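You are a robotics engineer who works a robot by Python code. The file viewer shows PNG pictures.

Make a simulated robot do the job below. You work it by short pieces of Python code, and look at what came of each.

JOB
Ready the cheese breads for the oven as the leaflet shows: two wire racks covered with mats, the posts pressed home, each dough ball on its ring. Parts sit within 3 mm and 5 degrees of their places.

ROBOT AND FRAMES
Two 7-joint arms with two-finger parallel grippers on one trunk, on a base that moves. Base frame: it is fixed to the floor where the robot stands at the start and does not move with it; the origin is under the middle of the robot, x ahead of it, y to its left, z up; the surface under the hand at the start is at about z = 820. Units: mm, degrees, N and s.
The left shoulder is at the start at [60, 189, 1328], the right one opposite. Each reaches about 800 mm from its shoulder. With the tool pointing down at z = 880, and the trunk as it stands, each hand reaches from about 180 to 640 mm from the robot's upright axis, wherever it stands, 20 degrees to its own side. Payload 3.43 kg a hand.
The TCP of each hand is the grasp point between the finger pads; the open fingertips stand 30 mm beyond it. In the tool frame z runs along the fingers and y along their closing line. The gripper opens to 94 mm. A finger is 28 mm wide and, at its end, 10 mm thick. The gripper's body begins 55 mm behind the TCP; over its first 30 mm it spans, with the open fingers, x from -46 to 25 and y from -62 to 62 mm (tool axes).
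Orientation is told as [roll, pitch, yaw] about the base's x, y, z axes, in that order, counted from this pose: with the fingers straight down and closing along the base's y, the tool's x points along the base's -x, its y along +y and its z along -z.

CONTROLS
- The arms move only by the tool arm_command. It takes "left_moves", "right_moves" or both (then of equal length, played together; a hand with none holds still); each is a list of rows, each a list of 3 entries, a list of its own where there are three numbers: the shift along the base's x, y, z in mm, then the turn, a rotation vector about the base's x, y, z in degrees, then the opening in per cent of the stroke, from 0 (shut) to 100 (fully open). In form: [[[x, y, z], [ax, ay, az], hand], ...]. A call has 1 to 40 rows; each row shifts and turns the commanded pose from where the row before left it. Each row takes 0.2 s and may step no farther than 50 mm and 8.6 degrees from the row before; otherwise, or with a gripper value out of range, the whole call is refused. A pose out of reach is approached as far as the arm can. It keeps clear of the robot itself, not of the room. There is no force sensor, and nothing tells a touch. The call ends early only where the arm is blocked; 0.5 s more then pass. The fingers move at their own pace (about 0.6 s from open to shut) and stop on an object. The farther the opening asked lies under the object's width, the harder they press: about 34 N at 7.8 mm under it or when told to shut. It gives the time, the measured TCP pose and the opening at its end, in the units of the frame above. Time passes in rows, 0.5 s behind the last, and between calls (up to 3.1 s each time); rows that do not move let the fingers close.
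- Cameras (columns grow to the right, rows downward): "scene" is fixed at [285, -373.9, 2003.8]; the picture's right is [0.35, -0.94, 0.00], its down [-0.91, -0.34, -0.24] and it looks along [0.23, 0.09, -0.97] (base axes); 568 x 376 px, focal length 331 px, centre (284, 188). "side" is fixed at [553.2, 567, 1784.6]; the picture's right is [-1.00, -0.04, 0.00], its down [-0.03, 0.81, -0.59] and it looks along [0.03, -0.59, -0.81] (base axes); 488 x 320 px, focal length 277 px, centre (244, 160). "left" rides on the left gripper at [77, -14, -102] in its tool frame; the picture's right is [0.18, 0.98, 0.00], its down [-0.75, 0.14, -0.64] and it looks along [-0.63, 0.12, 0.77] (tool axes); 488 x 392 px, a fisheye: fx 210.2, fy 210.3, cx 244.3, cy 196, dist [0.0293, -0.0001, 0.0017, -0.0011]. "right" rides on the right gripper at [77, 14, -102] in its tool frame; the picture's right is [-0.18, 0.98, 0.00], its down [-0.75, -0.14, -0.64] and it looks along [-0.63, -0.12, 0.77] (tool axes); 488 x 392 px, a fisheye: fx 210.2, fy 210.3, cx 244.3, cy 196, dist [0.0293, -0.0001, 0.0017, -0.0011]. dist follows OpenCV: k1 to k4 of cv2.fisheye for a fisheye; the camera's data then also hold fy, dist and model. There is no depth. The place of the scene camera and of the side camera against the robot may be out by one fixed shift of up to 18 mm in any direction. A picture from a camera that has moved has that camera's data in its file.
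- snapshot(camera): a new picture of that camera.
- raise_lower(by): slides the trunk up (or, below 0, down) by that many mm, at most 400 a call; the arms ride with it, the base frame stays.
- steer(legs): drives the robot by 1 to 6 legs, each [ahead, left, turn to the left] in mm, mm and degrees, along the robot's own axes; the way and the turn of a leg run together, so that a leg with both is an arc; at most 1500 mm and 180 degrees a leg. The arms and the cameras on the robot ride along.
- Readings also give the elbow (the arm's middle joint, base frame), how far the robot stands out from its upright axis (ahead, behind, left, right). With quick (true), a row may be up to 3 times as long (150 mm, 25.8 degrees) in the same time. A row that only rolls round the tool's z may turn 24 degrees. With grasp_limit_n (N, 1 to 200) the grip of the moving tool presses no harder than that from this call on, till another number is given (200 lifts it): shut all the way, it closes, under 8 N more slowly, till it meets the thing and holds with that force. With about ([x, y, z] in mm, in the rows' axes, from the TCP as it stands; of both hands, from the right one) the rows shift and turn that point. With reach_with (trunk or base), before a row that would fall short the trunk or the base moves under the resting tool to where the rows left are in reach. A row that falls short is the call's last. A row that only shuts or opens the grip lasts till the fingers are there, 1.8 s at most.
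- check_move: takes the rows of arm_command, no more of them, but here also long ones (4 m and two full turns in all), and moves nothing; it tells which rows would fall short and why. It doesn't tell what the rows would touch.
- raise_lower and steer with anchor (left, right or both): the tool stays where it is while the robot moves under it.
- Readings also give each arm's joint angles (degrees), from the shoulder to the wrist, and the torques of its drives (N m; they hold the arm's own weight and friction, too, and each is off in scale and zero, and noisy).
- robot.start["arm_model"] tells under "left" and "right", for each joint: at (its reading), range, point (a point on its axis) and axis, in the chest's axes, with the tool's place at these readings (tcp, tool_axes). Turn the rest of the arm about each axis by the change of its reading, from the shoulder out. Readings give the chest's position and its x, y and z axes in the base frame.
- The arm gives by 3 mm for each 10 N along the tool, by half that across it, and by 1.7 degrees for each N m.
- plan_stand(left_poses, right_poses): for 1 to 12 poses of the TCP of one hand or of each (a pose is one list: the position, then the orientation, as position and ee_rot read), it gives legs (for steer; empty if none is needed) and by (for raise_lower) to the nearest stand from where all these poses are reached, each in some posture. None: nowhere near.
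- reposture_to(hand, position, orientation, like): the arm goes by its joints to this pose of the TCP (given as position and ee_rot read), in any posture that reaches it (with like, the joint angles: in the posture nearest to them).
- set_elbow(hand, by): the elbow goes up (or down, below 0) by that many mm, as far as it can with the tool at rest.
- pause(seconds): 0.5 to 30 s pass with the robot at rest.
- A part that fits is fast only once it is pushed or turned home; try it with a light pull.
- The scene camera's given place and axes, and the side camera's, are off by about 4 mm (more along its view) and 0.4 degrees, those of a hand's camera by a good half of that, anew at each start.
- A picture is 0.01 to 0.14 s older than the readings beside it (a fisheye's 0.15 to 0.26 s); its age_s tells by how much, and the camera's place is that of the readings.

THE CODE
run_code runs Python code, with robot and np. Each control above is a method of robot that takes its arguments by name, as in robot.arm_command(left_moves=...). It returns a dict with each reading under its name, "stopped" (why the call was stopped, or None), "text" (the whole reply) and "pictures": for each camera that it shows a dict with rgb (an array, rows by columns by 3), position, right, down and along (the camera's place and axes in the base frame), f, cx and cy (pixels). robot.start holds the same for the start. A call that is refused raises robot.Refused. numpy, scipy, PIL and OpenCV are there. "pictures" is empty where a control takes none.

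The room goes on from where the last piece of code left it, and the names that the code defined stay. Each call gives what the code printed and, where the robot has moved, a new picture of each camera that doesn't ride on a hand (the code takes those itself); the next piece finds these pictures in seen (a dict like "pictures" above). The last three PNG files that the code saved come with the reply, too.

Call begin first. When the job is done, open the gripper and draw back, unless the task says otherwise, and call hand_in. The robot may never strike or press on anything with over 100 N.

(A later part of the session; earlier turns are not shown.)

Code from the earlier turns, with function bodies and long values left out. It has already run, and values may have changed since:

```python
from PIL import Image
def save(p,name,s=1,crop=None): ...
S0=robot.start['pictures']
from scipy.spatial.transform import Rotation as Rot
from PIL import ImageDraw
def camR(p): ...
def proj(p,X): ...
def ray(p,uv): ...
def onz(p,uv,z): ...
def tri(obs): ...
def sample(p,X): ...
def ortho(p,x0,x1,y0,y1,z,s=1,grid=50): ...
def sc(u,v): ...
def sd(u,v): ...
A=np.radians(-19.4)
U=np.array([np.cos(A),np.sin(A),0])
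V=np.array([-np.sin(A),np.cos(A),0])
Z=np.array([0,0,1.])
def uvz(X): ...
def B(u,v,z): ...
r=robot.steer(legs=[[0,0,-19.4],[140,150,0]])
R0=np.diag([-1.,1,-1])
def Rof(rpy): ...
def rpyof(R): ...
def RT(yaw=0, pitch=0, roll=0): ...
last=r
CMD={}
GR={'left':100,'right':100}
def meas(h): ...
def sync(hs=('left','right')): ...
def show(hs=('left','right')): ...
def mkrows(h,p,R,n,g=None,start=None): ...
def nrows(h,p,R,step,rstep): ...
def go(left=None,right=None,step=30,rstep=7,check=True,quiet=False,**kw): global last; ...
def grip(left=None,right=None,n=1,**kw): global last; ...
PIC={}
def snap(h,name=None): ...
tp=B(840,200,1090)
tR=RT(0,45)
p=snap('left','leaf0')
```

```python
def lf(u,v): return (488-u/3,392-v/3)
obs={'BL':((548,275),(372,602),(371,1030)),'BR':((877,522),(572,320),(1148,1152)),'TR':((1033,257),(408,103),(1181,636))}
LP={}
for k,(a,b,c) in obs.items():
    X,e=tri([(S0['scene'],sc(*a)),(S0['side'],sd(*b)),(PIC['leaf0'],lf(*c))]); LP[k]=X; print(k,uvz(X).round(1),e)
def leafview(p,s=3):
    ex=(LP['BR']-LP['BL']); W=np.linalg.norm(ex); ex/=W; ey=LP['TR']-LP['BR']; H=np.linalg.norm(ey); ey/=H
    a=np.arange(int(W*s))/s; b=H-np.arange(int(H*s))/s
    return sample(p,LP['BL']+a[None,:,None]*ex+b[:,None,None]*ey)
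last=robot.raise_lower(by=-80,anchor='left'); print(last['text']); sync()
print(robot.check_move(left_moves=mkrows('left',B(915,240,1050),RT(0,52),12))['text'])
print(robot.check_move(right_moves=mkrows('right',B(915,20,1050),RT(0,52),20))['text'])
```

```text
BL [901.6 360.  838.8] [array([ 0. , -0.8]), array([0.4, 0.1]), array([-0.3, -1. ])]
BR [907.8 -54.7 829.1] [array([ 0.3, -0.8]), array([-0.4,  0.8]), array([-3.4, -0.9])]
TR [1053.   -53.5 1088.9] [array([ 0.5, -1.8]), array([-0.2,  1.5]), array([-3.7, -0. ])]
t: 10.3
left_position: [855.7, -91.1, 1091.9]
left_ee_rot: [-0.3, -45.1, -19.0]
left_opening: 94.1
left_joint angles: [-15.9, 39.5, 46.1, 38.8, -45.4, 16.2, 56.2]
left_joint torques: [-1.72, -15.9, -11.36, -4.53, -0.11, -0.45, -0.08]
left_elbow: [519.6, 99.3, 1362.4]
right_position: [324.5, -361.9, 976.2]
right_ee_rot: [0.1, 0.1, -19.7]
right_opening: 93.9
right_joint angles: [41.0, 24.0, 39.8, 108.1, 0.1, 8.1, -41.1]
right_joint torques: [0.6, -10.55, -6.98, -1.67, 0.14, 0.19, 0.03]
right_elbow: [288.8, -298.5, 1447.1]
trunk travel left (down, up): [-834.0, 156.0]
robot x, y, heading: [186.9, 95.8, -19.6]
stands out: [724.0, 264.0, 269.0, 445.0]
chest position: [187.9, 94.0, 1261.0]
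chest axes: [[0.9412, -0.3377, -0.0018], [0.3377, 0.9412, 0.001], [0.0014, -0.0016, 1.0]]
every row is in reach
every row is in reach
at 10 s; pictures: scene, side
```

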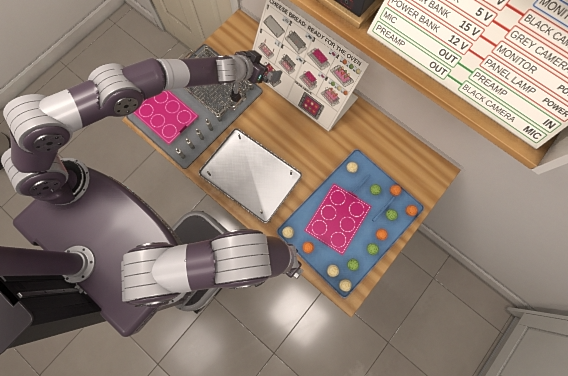

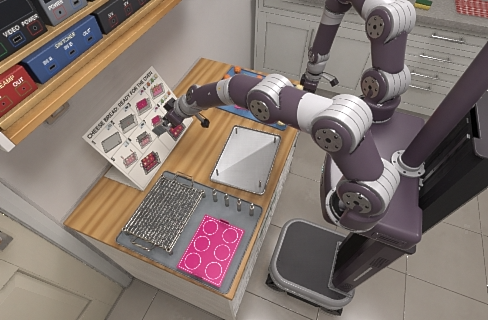

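```python
go(left=(B(920,205,1050),RT(0,50)),right=CMD['right'][0]+[0,0,80])
p=snap('left','leaf1'); save(leafview(p),'l1.png')
go(left=(B(905,40,1030),RT(-15,52)))
p=snap('left','leaf2'); save(leafview(p),'l2.png')
```

```text
left uvz [ 918.5  205.8 1049.8] rpy [  0.5 -49.9 -19.9] err [-1.5  0.8 -0.2] [ 0.3 -0.  -0.1] open 94.1 q [-13, 73, 16, 26, -35, 19, 42]
right uvz [ 425.5 -233.2 1056.6] rpy [  0.1   0.1 -19.7] err [-0.8  0.4  0.4] [0. 0. 0.] open 93.9 q [41, 10, 34, 115, 0, 21, -41]
CHECK left hand would fall short: row 5, 6 (row 5: the arm is stretched; short by 20.0 mm and 2.0 degrees; no clear posture reaches the last pose from here; it does with the base 100.0 mm ahead and 0.0 to the left; with reach_with the robot looks for a place from which the rows are in reach)
Traceback (most recent call last):
  File "code9", line 4, in <module>
    go(left=(B(905,40,1030),RT(-15,52)))
    ~~^^^^^^^^^^^^^^^^^^^^^^^^^^^^^^^^^^
  File "code6", line 40, in go
    print('CHECK',c['text']); raise RuntimeError('out of reach')
                              ^^^^^^^^^^^^^^^^^^^^^^^^^^^^^^^^^^
RuntimeError: out of reach
at 12 s; pictures: scene, side, l1.png
```

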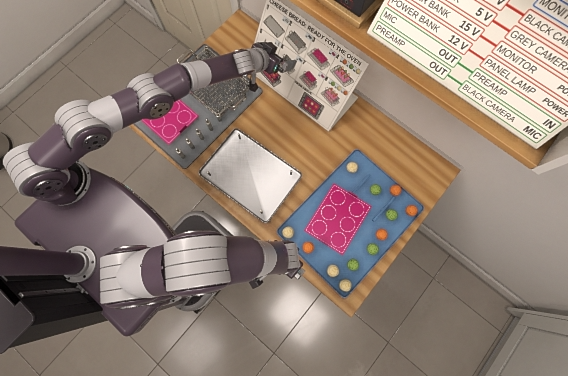

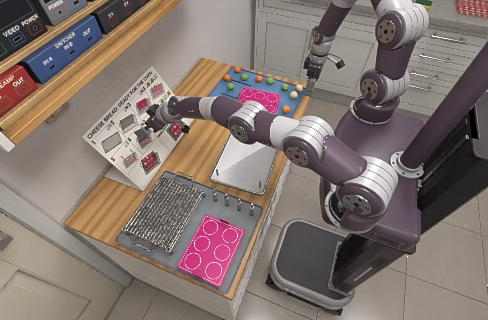

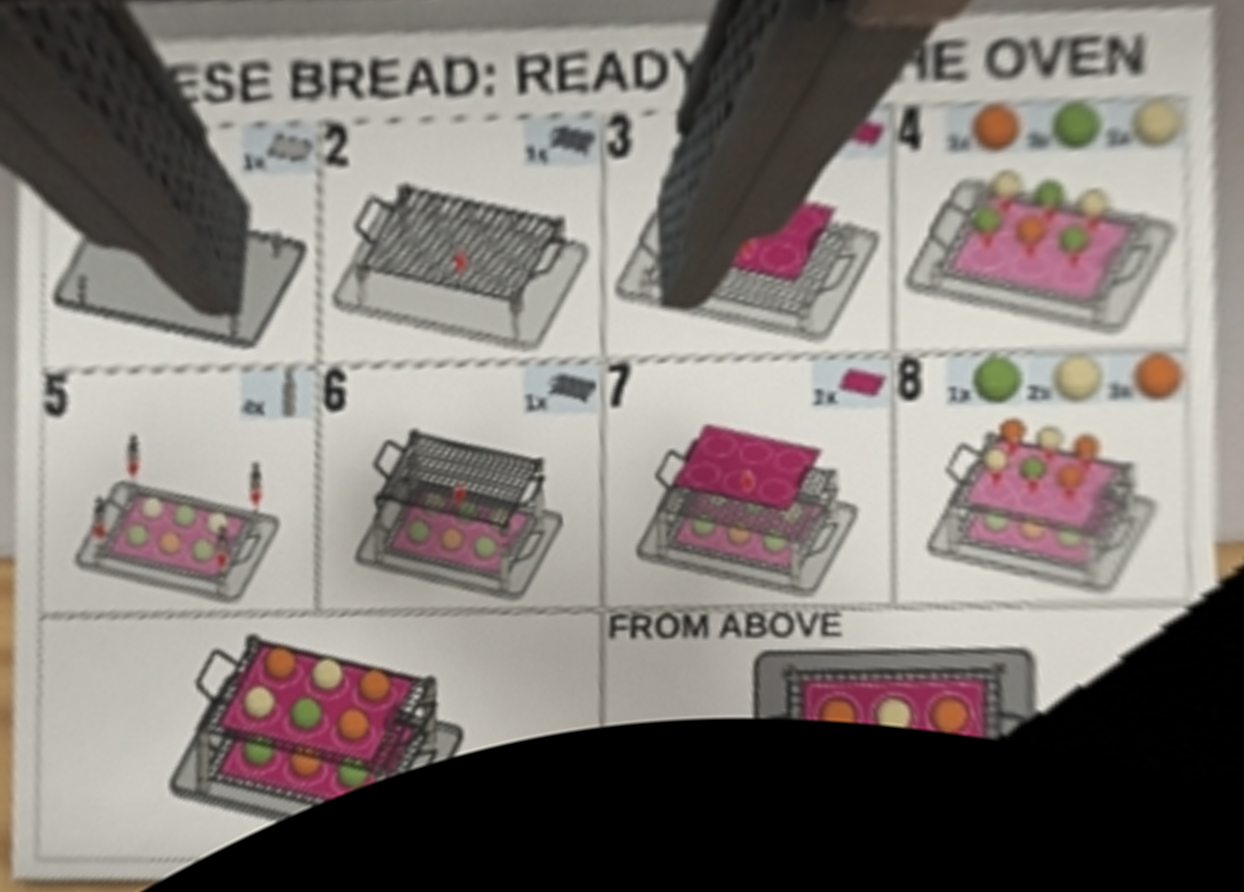

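```python
go(left=(B(885,215,985),RT(0,55)))
p=snap('left','leaf2'); save(leafview(p,4)[400:],'l2.png')
go(left=(B(800,300,1060),RT(0,35)))
go(left=(B(740,420,1000),RT(0,10)))
p=snap('left','rack0'); save(np.rot90(p['rgb'],2).copy(),'l.png',3)
```

```text
left uvz [883.4 216.  984.9] rpy [  0.2 -55.2 -19.6] err [-1.6  1.  -0.1] [ 0.  -0.2 -0. ] open 94.1 q [-13, 66, 51, 2, -63, 12, 70]
left uvz [ 798.2  300.1 1061.7] rpy [  0.3 -35.  -19.8] err [-1.8  0.1  1.7] [ 0.2 -0.1 -0.2] open 94.1 q [-4, 50, 7, 83, -27, 6, 30]
left uvz [741.  419.  999.4] rpy [ -0.2 -10.1 -19.7] err [ 1.  -1.  -0.6] [-0.2 -0.  -0.3] open 94.1 q [10, 62, -2, 78, 4, 33, -12]
at 17 s; pictures: scene, side, l2.png, l.png
```

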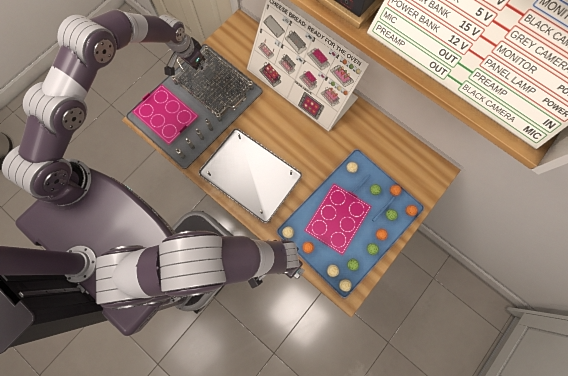

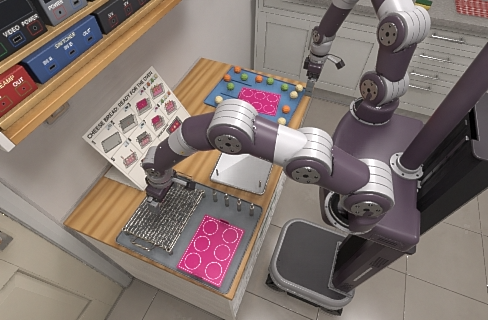

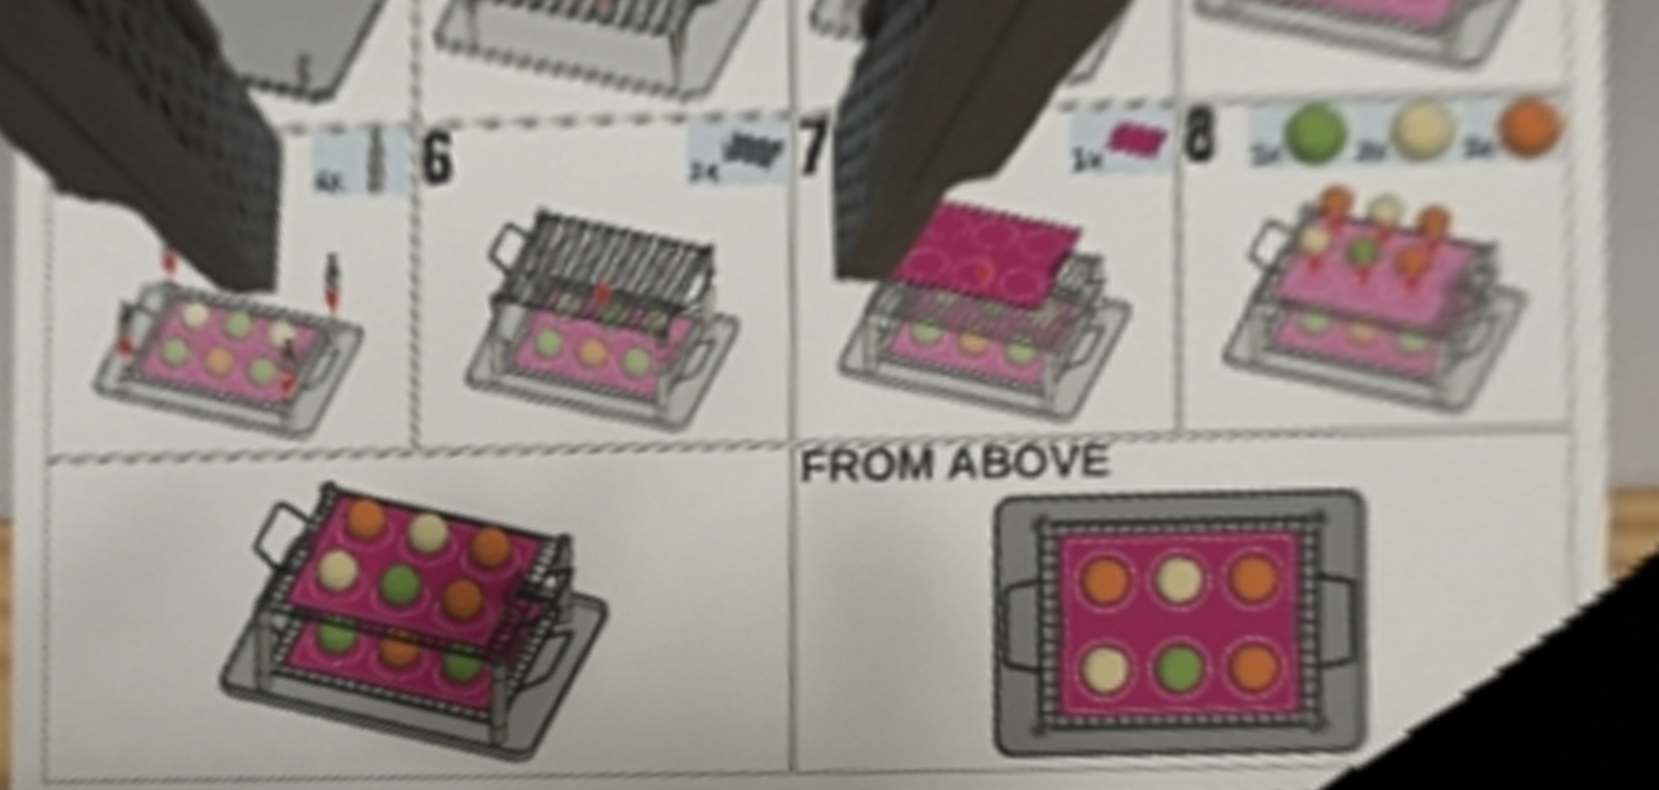

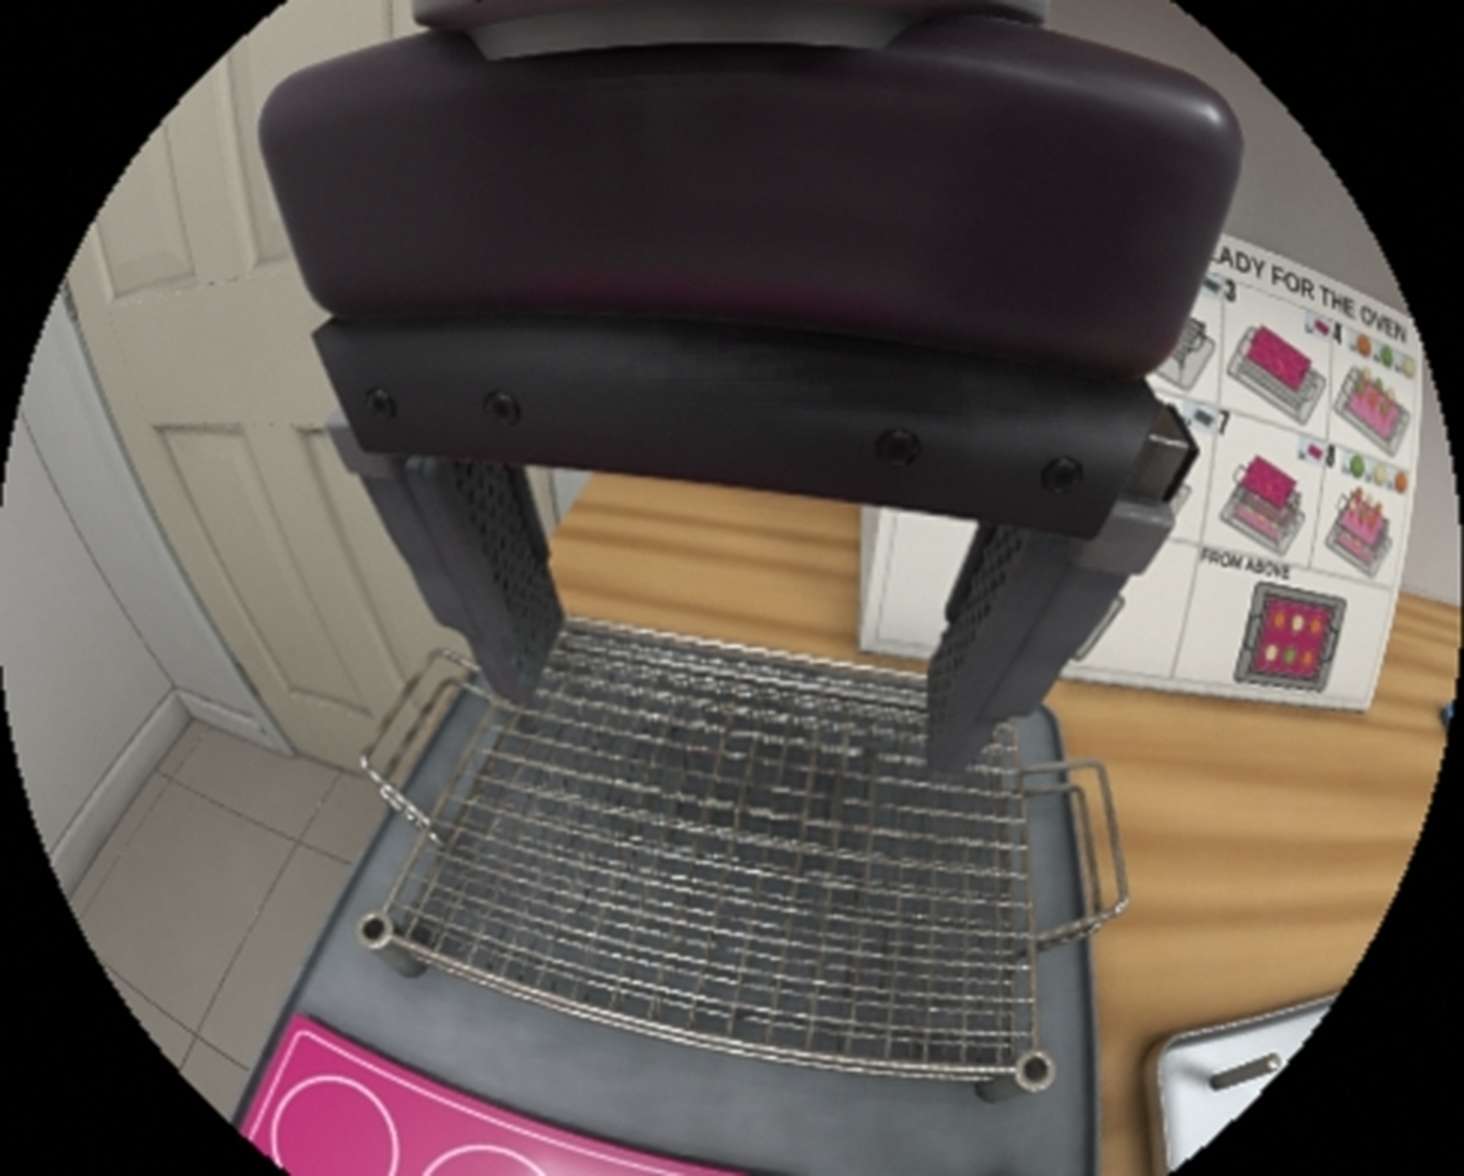

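```python
def snap(h,name=None):
    p=robot.snapshot(camera=h)['pictures'][h]
    p['hand']=h; p['tcp'],p['Rt']=meas(h)
    if name: PIC[name]=p
    return p
def rot(p): return np.rot90(p['rgb'],2).copy()
def sheet(ps,name,s=2,cols=2,crop=(130,392)):
    ims=[rot(p)[crop[0]:crop[1]] for p in ps]
    while len(ims)%cols: ims.append(np.zeros_like(ims[0]))
    save(np.vstack([np.hstack(ims[i:i+cols]) for i in range(0,len(ims),cols)]),name,s)
def look(h,X,dist,yaw=0,pitch=0,roll=0,ang=14):
    R=RT(yaw,pitch,roll); a=np.radians(ang)
    c=np.array([77,-14 if h=='left' else 14,-102.]); d=np.array([-np.sin(a),0.06*(1 if h=='left' else -1),np.cos(a)])
    return (X-R@(c+d*dist),R)
ML=B(555,465,828)
ps=[]
for i,(d,y,pt) in enumerate([(260,0,0),(230,40,5),(240,85,0),(260,0,25),(240,-40,10),(230,-85,0)]):
    t=look('left',ML,d,y,pt); print(uvz(t[0]).round())
    go(left=t); robot.pause(seconds=0.5); last=robot.pause(seconds=0.5); ps.append(snap('left','ml%d'%i))
sheet(ps,'l.png',1.6)
```

```text
[569. 463. 978.]
left uvz [569.  463.  981.7] rpy [  0.1  -0.2 -19.8] err [-0.1 -0.4  3.4] [ 0.  -0.2 -0.4] open 94.1 q [19, 44, 10, 107, 0, 19, -19]
[563. 472. 951.]
left uvz [562.7 471.1 950.4] rpy [ 0.  -5.1 20.6] err [-0.4 -0.9 -0.2] [ 0.  -0.1  0. ] open 94.1 q [20, 45, 16, 106, -13, 8, 33]
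[557. 484. 959.]
left uvz [556.9 484.9 958.9] rpy [ 0.1  0.2 65.4] err [-0.2  1.1  0. ] [-0.1  0.2 -0.2] open 94.1 q [23, 45, 15, 103, 1, 17, 62]
[504. 463. 970.]
left uvz [501.1 463.7 970.4] rpy [  0.1 -25.1 -19.8] err [-3.1  0.3  0.2] [ 0.1 -0.1 -0.4] open 94.1 q [31, -7, 84, 90, -57, -15, 27]
[552. 467. 960.]
left uvz [550.4 469.  963.1] rpy [  0.   -9.8 -59.9] err [-1.3  1.7  2.9] [ 0.2  0.1 -0.5] open 94.1 q [26, 48, 6, 116, -126, -11, 61]
[557. 444. 949.]
CHECK left hand would fall short: row 6, 7 (row 6: joint 5 at its end (1 is at the shoulder); short by 3.0 mm and 5.0 degrees; another posture of the arm reaches the last pose; with reach_with the robot looks for a place from which the rows are in reach)
Traceback (most recent call last):
  File "code11", line 20, in <module>
    go(left=t); robot.pause(seconds=0.5); last=robot.pause(seconds=0.5); ps.append(snap('left','ml%d'%i))
    ~~^^^^^^^^
  File "code6", line 40, in go
    print('CHECK',c['text']); raise RuntimeError('out of reach')
                              ^^^^^^^^^^^^^^^^^^^^^^^^^^^^^^^^^^
RuntimeError: out of reach
at 32 s; pictures: scene, side
```

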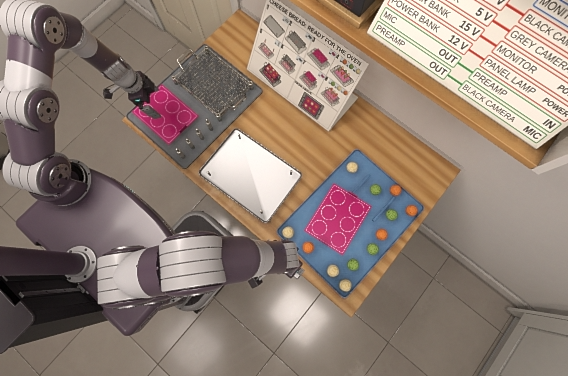

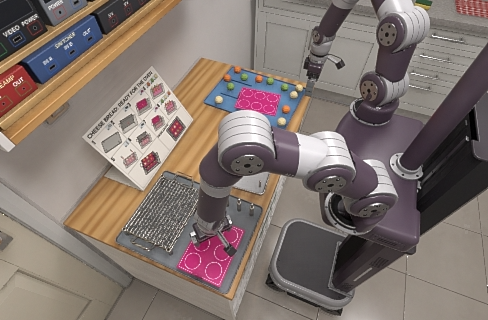

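```python
show(); print(last['text'])
sheet(ps,'l.png',1.6)
def repose(h,p,R,like=None):
    global last
    kw={} if like is None else {'like':[float(x) for x in like]}
    last=robot.reposture_to(hand=h,position=[float(x) for x in p],orientation=rpyof(R).tolist(),**kw)
    CMD[h]=(np.array(p,float),R); show([h])
go(left=CMD['left'][0]+[0,0,70])
repose('left',B(560,465,1030),RT(-40,0),[19,44,10,107,0,19,-59])
```

```text
left uvz [551.6 466.4 962.1] rpy [  0.1  -9.9 -59.9] err [-0.  -0.9  1.9] [ 0.1 -0.  -0.5] open 94.1 q [26, 48, 6, 116, -126, -11, 61]
right uvz [ 425.6 -232.4 1056.2] rpy [  0.    0.1 -19.7] err [-0.7  1.1  0. ] [-0.1  0.   0. ] open 93.9 q [41, 8, 35, 114, 0, 23, -41]
t: 32.2
left_position: [675.2, 256.7, 962.1]
left_ee_rot: [0.1, -9.9, -59.9]
left_opening: 94.1
left_joint angles: [25.6, 47.7, 5.7, 115.7, -126.0, -11.1, 61.1]
left_joint torques: [-1.19, -12.08, -7.09, -1.05, 0.06, -0.15, -0.08]
left_elbow: [573.4, 279.5, 1425.9]
right_position: [324.2, -360.6, 1056.2]
right_ee_rot: [0.0, 0.1, -19.7]
right_opening: 93.9
right_joint angles: [41.0, 8.4, 35.2, 113.7, 0.0, 22.6, -40.9]
right_joint torques: [0.87, -8.12, -7.31, -3.61, 0.14, 0.09, 0.02]
right_elbow: [258.8, -240.4, 1500.9]
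trunk travel left (down, up): [-825.0, 165.0]
robot x, y, heading: [186.9, 95.8, -19.6]
stands out: [456.0, 264.0, 389.0, 444.0]
chest position: [188.5, 95.0, 1250.1]
chest axes: [[0.9412, -0.3377, -0.0013], [0.3377, 0.9412, 0.0], [0.0013, -0.0005, 1.0]]
left uvz [ 550.8  467.5 1032.3] rpy [  0.   -9.9 -59.8] err [-0.8  0.2  2.1] [ 0.1  0.1 -0.4] open 94.1 q [26, 41, -4, 124, -150, -18, 85]
left uvz [ 559.7  464.3 1031.1] rpy [  0.3   0.1 -59.2] err [-0.3 -0.7  1.1] [ 0.2 -0.2  0.2] open 94.1 q [20, 47, -12, 122, 0, 23, -59]
at 36 s; pictures: scene, side, l.png
```

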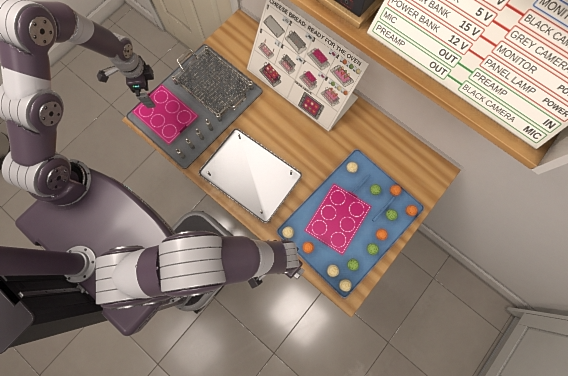

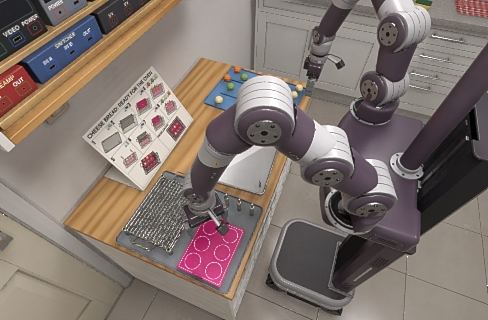

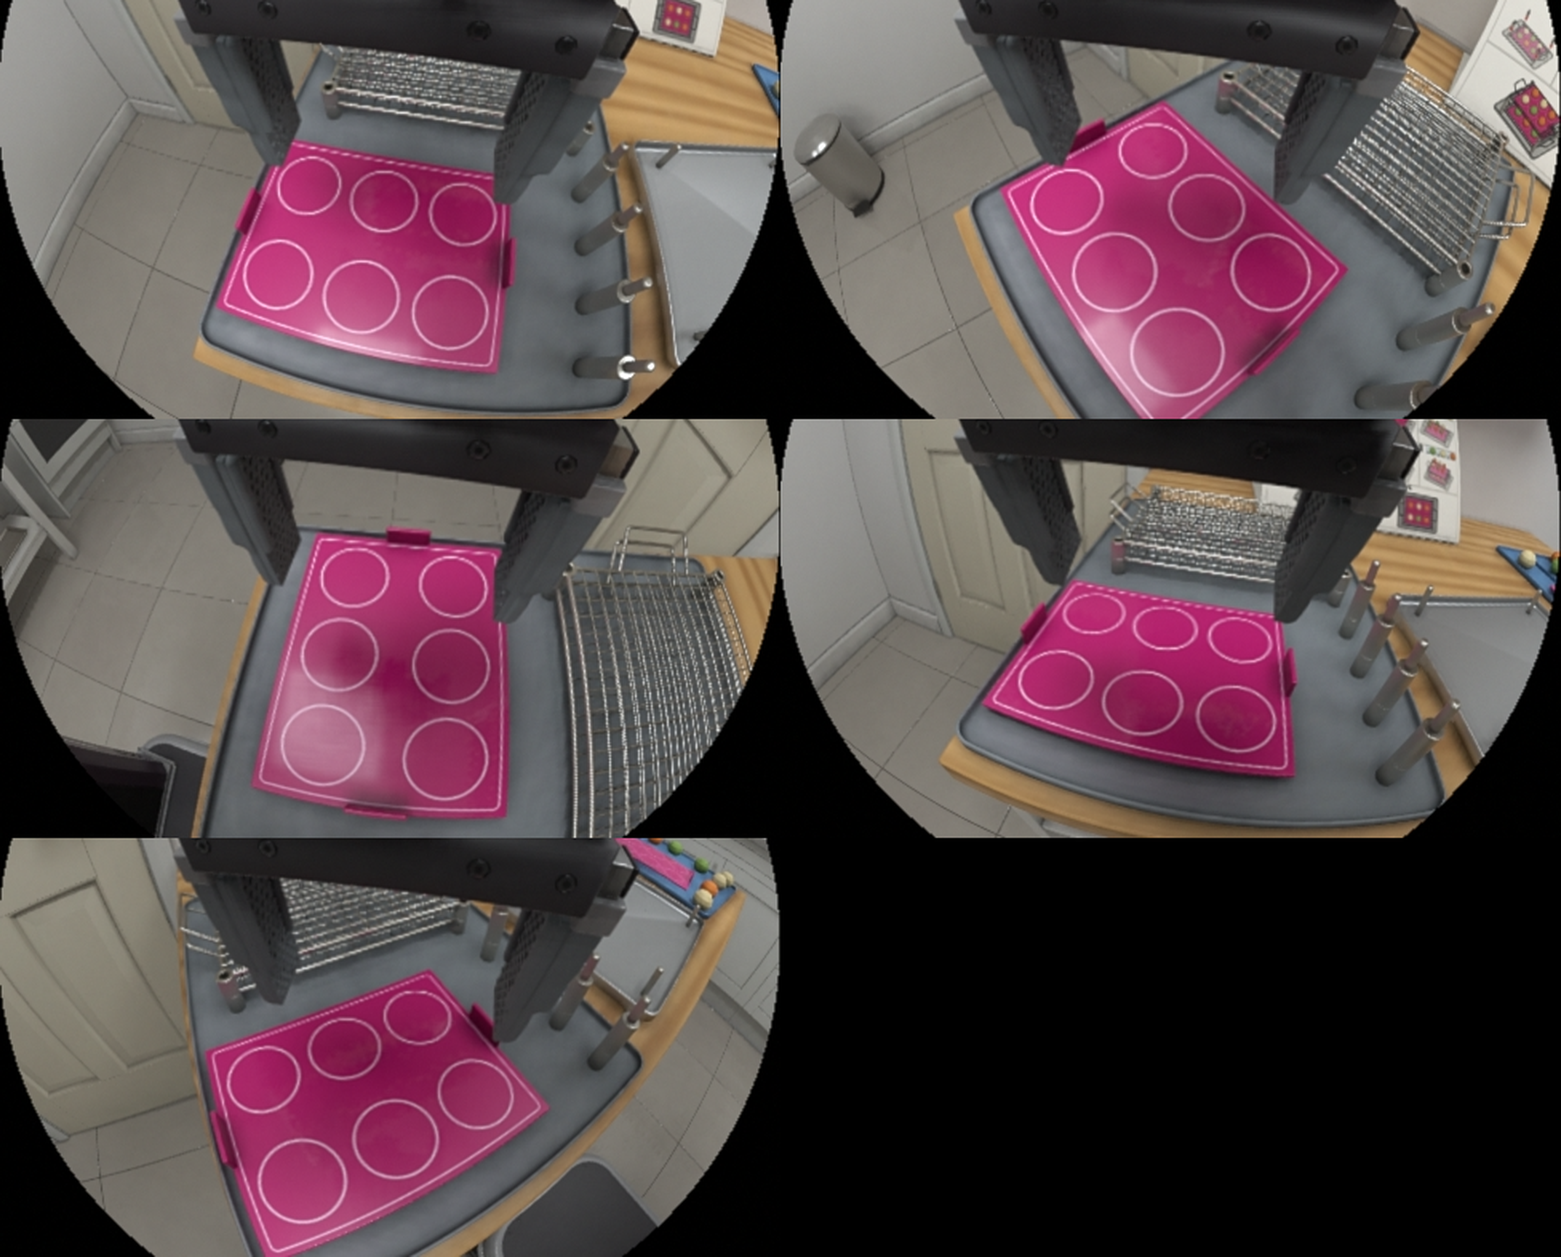

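```python
for i,(d,y,pt,ro) in enumerate([(260,-45,0,0),(240,-85,0,0),(300,-120,0,0),(330,-30,-10,0),(200,0,-5,0),(250,20,0,-20),(250,60,-10,0),(280,120,0,0)]):
    t=look('left',ML,d,y,pt,ro); print(uvz(t[0]).round())
    if t[0][2]<925: t=(t[0]+[0,0,925-t[0][2]],t[1])
    try: go(left=t)
    except RuntimeError as e: continue
    last=robot.pause(seconds=0.5); ps.append(snap('left','ml%d'%(i+5)))
sheet(ps[5:],'l.png',1.1,3)
```

```text
[564. 454. 978.]
left uvz [563.3 452.5 978.5] rpy [ -0.1  -0.1 -64.2] err [-0.6 -1.4  0.2] [-0.1  0.   0.2] open 94.1 q [18, 54, -9, 119, 1, 16, -63]
[556. 446. 959.]
left uvz [556.7 447.5 959.8] rpy [-1.000e-01  1.000e-01 -1.044e+02] err [0.4 1.4 0.9] [0.1 0.1 0. ] open 94.1 q [17, 55, -6, 118, -1, 13, -101]
[ 549.  463. 1017.]
left uvz [ 549.8  464.2 1018.7] rpy [ 0.000e+00  1.000e-01 -1.397e+02] err [0.5 1.  1.6] [ 0.1 -0.1 -0.3] open 94.1 q [20, 46, -8, 122, 0, 20, -140]
[ 582.  442. 1043.]
left uvz [ 584.1  440.2 1042.5] rpy [ -0.1  10.1 -49.4] err [ 1.6 -2.2 -0.9] [0.  0.1 0. ] open 94.1 q [12, 48, -8, 109, -10, 39, -33]
[592. 467. 917.]
left uvz [592.8 466.6 924.9] rpy [  0.1   5.3 -19.3] err [ 1.2 -0.4 -0.1] [0.2 0.3 0.1] open 94.1 q [18, 63, -3, 99, -4, 25, -14]
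[554. 515. 960.]
left uvz [554.2 513.8 960.7] rpy [-19.7  -0.3   0.7] err [-0.2 -1.2  0.3] [ 0.3 -0.3  0.1] open 94.1 q [37, 56, 0, 105, 40, 30, -53]
[576. 500. 964.]
left uvz [577.1 499.4 963.1] rpy [ 0.1  9.9 40.9] err [ 0.9 -0.3 -0.5] [ 0.1 -0.   0.3] open 94.1 q [26, 59, -4, 100, 10, 34, 26]
[553. 474. 998.]
left uvz [553.1 474.7 998.9] rpy [-1.000e-01 -1.000e-01  1.006e+02] err [0.3 0.3 1.2] [ 0.1 -0.1 -0. ] open 94.1 q [21, 46, 0, 116, 0, 18, 99]
at 55 s; pictures: scene, side, l.png
```

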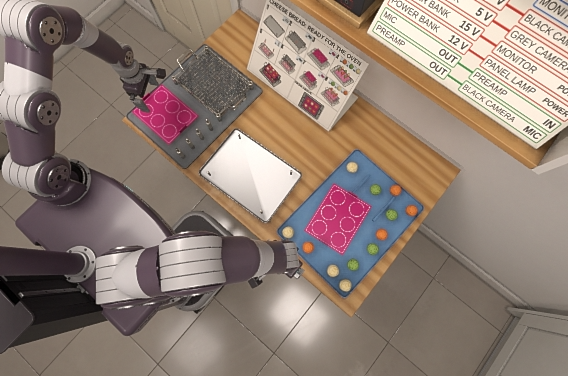

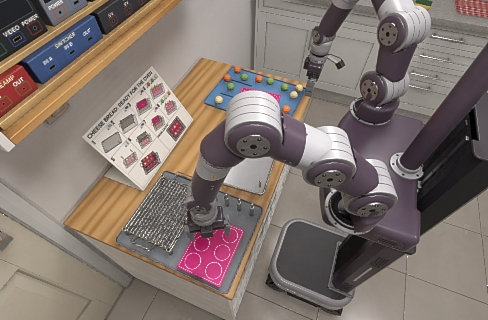

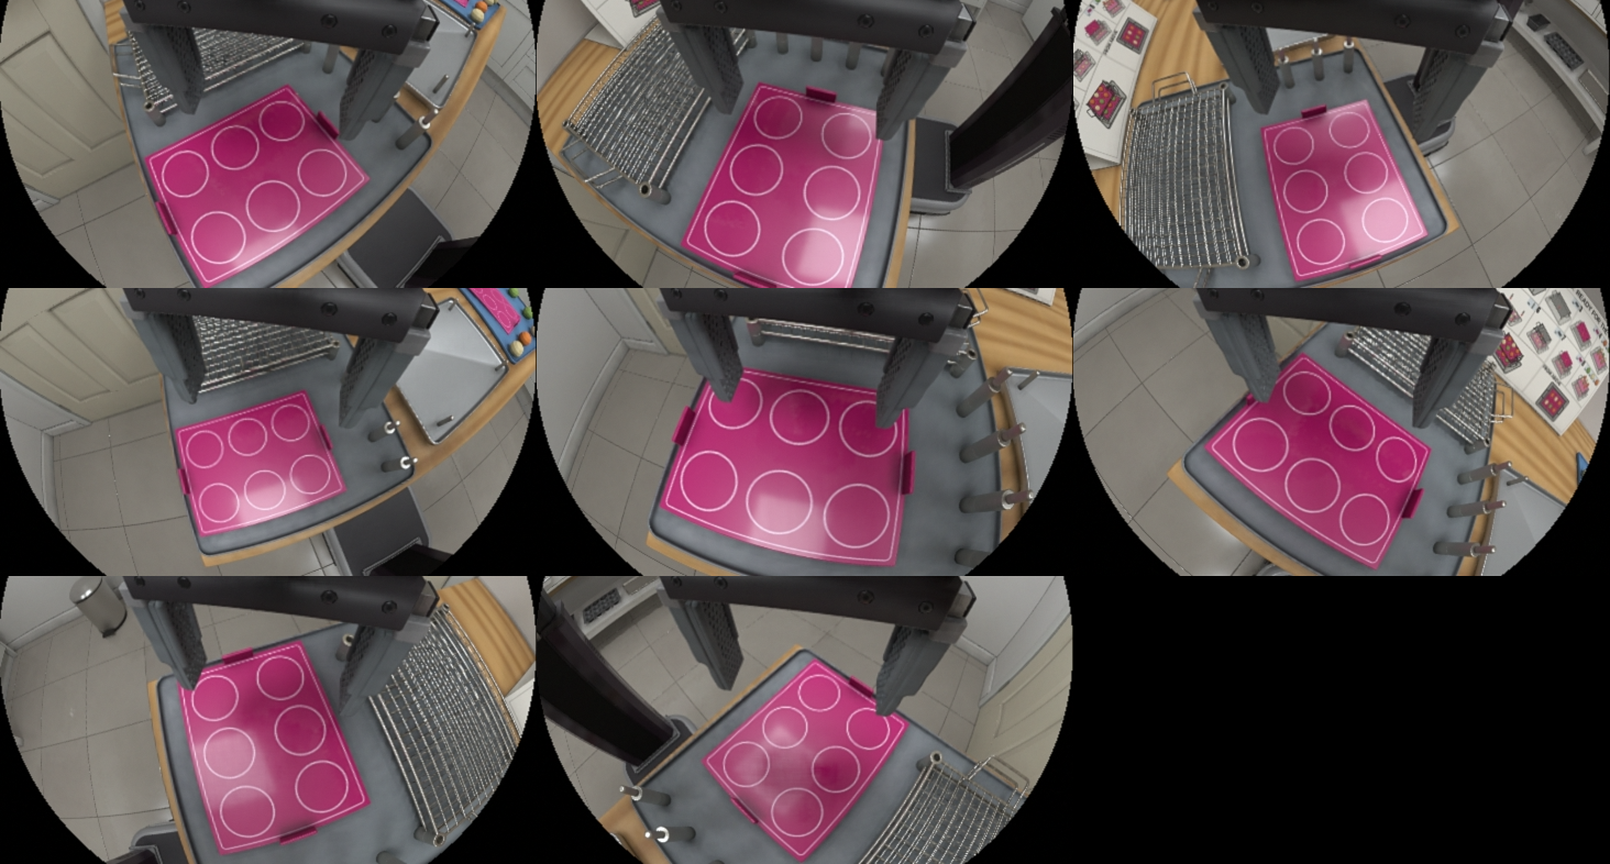

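```python
def orthoT(p,u0,u1,v0,v1,z,s=2,grid=20):
    us=u1-(np.arange(int((u1-u0)*s))+.5)/s; vs=v1-(np.arange(int((v1-v0)*s))+.5)/s
    X=us[:,None,None]*U+vs[None,:,None]*V+z*Z
    im=Image.fromarray(sample(p,X)); d=ImageDraw.Draw(im,'RGBA')
    if grid:
        for x in range(int(np.ceil(u0/grid))*grid,int(u1)+1,grid):
            d.line([0,(u1-x)*s,im.width,(u1-x)*s],fill=(0,255,255,50)); d.text((2,(u1-x)*s),str(x),fill=(255,255,0,255))
        for y in range(int(np.ceil(v0/grid))*grid,int(v1)+1,grid):
            d.line([(v1-y)*s,0,(v1-y)*s,im.height],fill=(0,255,255,50)); d.text(((v1-y)*s+2,2),str(y),fill=(255,255,0,255))
    return np.array(im)
def tile(ims,name,cols=2,s=1):
    ims=list(ims)
    while len(ims)%cols: ims.append(np.zeros_like(ims[0]))
    save(np.vstack([np.hstack(ims[i:i+cols]) for i in range(0,len(ims),cols)]),name,s)
tile([orthoT(PIC['ml%d'%i],450,690,270,590,826,2.4) for i in (0,2,3,6)],'l.png')
```

```text
at 55 s; pictures: l.png
```

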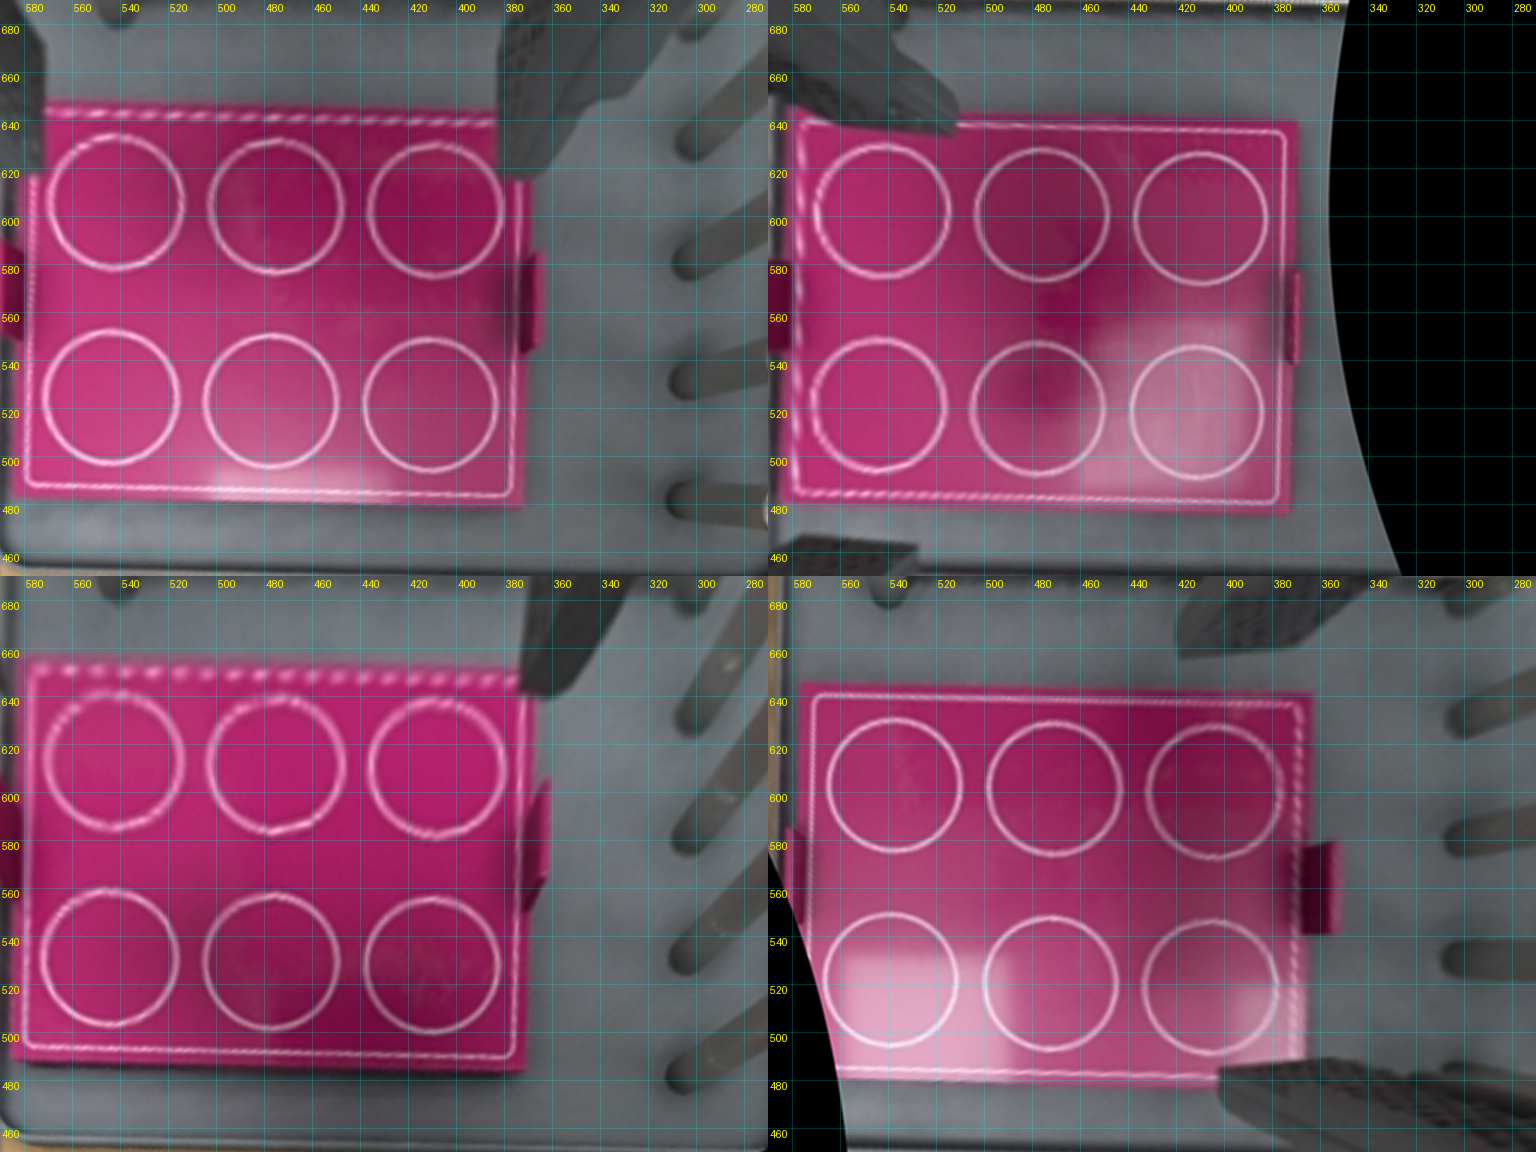

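```python
from scipy.optimize import least_squares
from scipy.ndimage import map_coordinates, gaussian_filter1d
HE={'left':np.zeros(6),'right':np.zeros(6)}
def cor(p,he=None,dp=None):
    # camera with the mount correction (shift and turn in camera axes), dp: a further pose change
    q=dict(p)
    if he is None: he=HE[p['hand']] if 'hand' in p else np.zeros(6)
    R=camR(p); pos=p['position']+R.T@he[:3]; R=Rot.from_rotvec(np.radians(he[3:6])).as_matrix()@R
    if dp is not None:
        dR=Rot.from_rotvec(np.radians(dp[3:])).as_matrix(); c=p['tcp'] if 'tcp' in p else pos
        pos=c+dR@(pos-c)+dp[:3]; R=R@dR.T
    q['position']=pos; q['right'],q['down'],q['along']=R
    return q
MATG=[65.,80.,27.]
def matframe(m):
    # m: u,v,z,angle(deg; 0: long axis along v), tilt about own x, y
    R=Rot.from_euler('z',np.degrees(A)+m[3],degrees=True).as_matrix()@Rot.from_euler('xy',m[4:6],degrees=True).as_matrix()
    return B(*m[:3]),R
def ringc(g=None):
    g=MATG if g is None else g
    return np.array([[i*g[1]/2,j*g[0],0] for i in (1,-1) for j in (1,0,-1)])
def ringpts(p,m,w=6,g=None,n=48):
    g=MATG if g is None else g
    o,R=matframe(m); out=[]; G=p['rgb'].astype(float)
    rr=np.arange(-w-3,w+3.01,0.25)
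    for k,c in enumerate(ringc(g)):
        for a in np.arange(n)*2*np.pi/n:
            X=o+(c+np.outer(g[2]+rr,[np.cos(a),np.sin(a),0]))@R.T
            uv=proj(p,X)
            if uv.min()<2 or uv[:,0].max()>G.shape[1]-2 or uv[:,1].max()>G.shape[0]-2: continue
            gr=map_coordinates(G[...,1],[uv[:,1]-.5,uv[:,0]-.5],order=1); rd=map_coordinates(G[...,0],[uv[:,1]-.5,uv[:,0]-.5],order=1)
            s=gaussian_filter1d(gr,3,mode='nearest'); rid=s[12:-12]-np.maximum(s[:-24],s[24:])
            i=int(np.argmax(rid))+12
            if rid.max()<10 or (rd-gr)[[i-12,i+12]].min()<35: continue
            j=i-4+int(np.argmax(s[i-4:i+5]))
            den=s[j-1]-2*s[j]+s[j+1]; f=0.5*(s[j-1]-s[j+1])/den if den<0 else 0
            f=np.clip(f,-1,1)
            out.append([k,*(uv[j]+f*(uv[j+1]-uv[j-1])/2)])
    return np.array(out).reshape(-1,3)
def ringres(p,pts,m,g=None):
    g=MATG if g is None else g
    o,R=matframe(m); d=ray(p,pts[:,1:]); n=R[:,2]
    t=((o-p['position'])@n)/(d@n); L=(p['position']+d*t[:,None]-o)@R
    return np.linalg.norm((L-ringc(g)[pts[:,0].astype(int)])[:,:2],axis=1)-g[2]
def calib(ps,m,h,it=3,fitg=True):
    global MATG
    x=np.r_[m,MATG,HE[h],np.zeros(6*len(ps))]
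    for k in range(it):
        P=[ringpts(cor(p,x[9:15],x[15+6*i:21+6*i]),x[:6],w=6 if k==0 else 3,g=x[6:9]) for i,p in enumerate(ps)]
        def f(x):
            r=[ringres(cor(p,x[9:15],x[15+6*i:21+6*i]),P[i],x[:6],x[6:9])/0.4 for i,p in enumerate(ps)]
            r=np.concatenate(r); r=np.sign(r)*np.sqrt(2*(np.sqrt(1+r*r)-1))
            return np.r_[r,(x[15:].reshape(-1,6)/[.5,.5,.5,.1,.1,.1]).ravel(),x[9:15]/[2,2,2,.25,.25,.25],(x[6:9]-MATG)/(10 if fitg else .01)]
        s=least_squares(f,x); x=s.x
    print('mat',x[:6].round(2),'geom',x[6:9].round(2),'he',x[9:15].round(2))
    print('sd',np.sqrt(np.diag(np.linalg.inv(s.jac.T@s.jac)))[:15].round(2))
    for i,p in enumerate(ps): print(len(P[i]),np.std(ringres(cor(p,x[9:15],x[15+6*i:21+6*i]),P[i],x[:6],x[6:9])).round(2),x[15+6*i:21+6*i].round(2))
    return x
np.set_printoptions(suppress=True,linewidth=150)
psL=[PIC['ml%d'%i] for i in range(13)]
xL=calib(psL,[560,475,835,-1.3,0,0],'left')
```

```text
mat [559.58 474.7  836.24  -1.38   0.14   0.15] geom [63.37 77.34 25.95] he [ 0.07 -0.08  1.13 -0.17  0.01 -0.11]
sd [0.18 0.19 0.8  0.16 0.05 0.05 0.26 0.32 0.11 0.3  0.66 1.05 0.05 0.11 0.12]
287 0.12 [-0.22 -0.02 -0.8  -0.07  0.02  0.09]
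288 0.11 [ 0.14 -0.36 -0.32 -0.01 -0.01  0.01]
288 0.12 [ 0.21  0.95  1.32  0.11  0.07 -0.03]
288 0.22 [-0.51  0.04 -0.25  0.04  0.07  0.  ]
288 0.13 [ 0.51  0.62 -0.15  0.05 -0.09 -0.06]
288 0.12 [-0.01  0.4  -1.67 -0.05 -0.03 -0.  ]
279 0.11 [-0.03  0.53 -0.22  0.09 -0.06 -0.04]
287 0.14 [ 0.37 -1.3  -0.44 -0.05 -0.08  0.  ]
288 0.16 [-0.41 -0.39  0.06 -0.13  0.07 -0.03]
271 0.09 [-0.15 -0.43  0.25 -0.08 -0.    0.05]
288 0.13 [ 0.33 -0.93  0.69 -0.07  0.02 -0.06]
285 0.13 [-0.23  0.62  1.79 -0.    0.02  0.08]
284 0.15 [ 0.01  0.26 -0.26  0.03  0.04  0.02]
at 55 s; pictures: none, as the robot has not moved
```

```python
HE['left']=xL[9:15].copy(); MATG=list(xL[6:9]); mL=xL[:6].copy()
go(left=(B(560,465,1030),RT(0,0)))
MR=B(660,-287,836)
psR=[]
for i,(d,y,pt,ro) in enumerate([(270,0,0,0),(240,40,0,0),(250,85,0,0),(300,120,0,0),(260,0,15,0),(260,-45,5,0),(240,-85,0,0),(300,-120,0,0),(330,-30,10,0),(250,-20,0,15),(250,-20,5,-15)]):
    t=look('right',MR,d,y,pt,ro); print(uvz(t[0]).round())
    if t[0][2]<940: t=(t[0]+[0,0,940-t[0][2]],t[1])
    try: go(right=t)
    except RuntimeError as e: continue
    last=robot.pause(seconds=0.5); psR.append(snap('right','mr%d'%i))
sheet(psR,'l.png',1.1,3)
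```

```text
left uvz [ 559.3  465.  1030.6] rpy [  0.2  -0.1 -19.6] err [-0.7 -0.   0.6] [ 0.2 -0.2 -0.2] open 94.1 q [20, 40, 1, 115, 0, 23, -19]
[ 672. -285.  996.]
right uvz [ 670.6 -284.1 1000.2] rpy [  0.1   0.2 -19.7] err [-1.   0.7  4.2] [ 0.2  0.2 -0.3] open 93.9 q [28, 58, 16, 56, 0, 51, -28]
[ 674. -275.  967.]
right uvz [ 673.8 -273.4  967.3] rpy [ 0.2 -0.2 20.7] err [-0.5  1.1  0.4] [ 0.3 -0.1  0.1] open 93.9 q [26, 61, 17, 55, 0, 48, -67]
[ 660. -270.  977.]
right uvz [ 659.4 -266.5  978. ] rpy [ 0.1  0.  65.7] err [-1.1  3.9  1.4] [0.  0.1 0.1] open 93.9 q [26, 56, 19, 60, 0, 45, -112]
[ 654. -285. 1025.]
right uvz [ 653.2 -282.1 1025.4] rpy [  0.2  -0.2 100.5] err [-1.2  3.1  0.3] [ 0.2  0.2 -0.1] open 93.9 q [28, 50, 18, 62, 0, 50, -149]
[ 635. -285.  985.]
right uvz [ 634.8 -283.8  987.6] rpy [ -0.1 -14.8 -19.6] err [0.1 1.6 2.8] [-0.   0.2 -0.2] open 93.9 q [33, 43, 26, 77, 21, 23, -52]
[ 662. -287.  987.]
right uvz [ 661.2 -285.7  988.6] rpy [ -0.1  -4.8 -64.7] err [-0.6  0.9  1.7] [ 0.1  0.2 -0.3] open 93.9 q [28, 55, 15, 66, -2, 39, 19]
[ 662. -306.  967.]
right uvz [ 663.3 -304.2  968.4] rpy [  -0.1   -0.1 -104.6] err [1.2 1.7 1.5] [-0.1  0.1 -0.2] open 93.9 q [30, 64, 11, 57, 0, 48, 55]
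[ 661. -293. 1025.]
right uvz [ 662.6 -292.1 1026.5] rpy [   0.2   -0.1 -139.3] err [1.4 0.8 1.4] [-0.2 -0.1  0.1] open 93.9 q [29, 55, 12, 63, 0, 51, 91]
[ 628. -262. 1050.]
right uvz [ 628.7 -260.5 1051.2] rpy [ -0.1  -9.9 -49.5] err [1.  1.2 0.8] [ 0.   0.1 -0.1] open 93.9 q [27, 35, 21, 84, -1, 30, 3]
[ 663. -326.  972.]
CHECK right hand would fall short: row 4 (row 4: joint 6 at its end (1 is at the shoulder); short by 9.0 mm and 2.0 degrees; another posture of the arm reaches the last pose; with reach_with the robot looks for a place from which the rows are in reach)
[ 677. -253.  972.]
right uvz [ 674.9 -253.   975. ] rpy [-14.8  -5.1 -39.5] err [-2.2  0.5  2.6] [ 0.1 -0.2 -0.1] open 93.9 q [18, 56, 18, 65, -24, 39, 20]
at 85 s; pictures: scene, side, l.png
```

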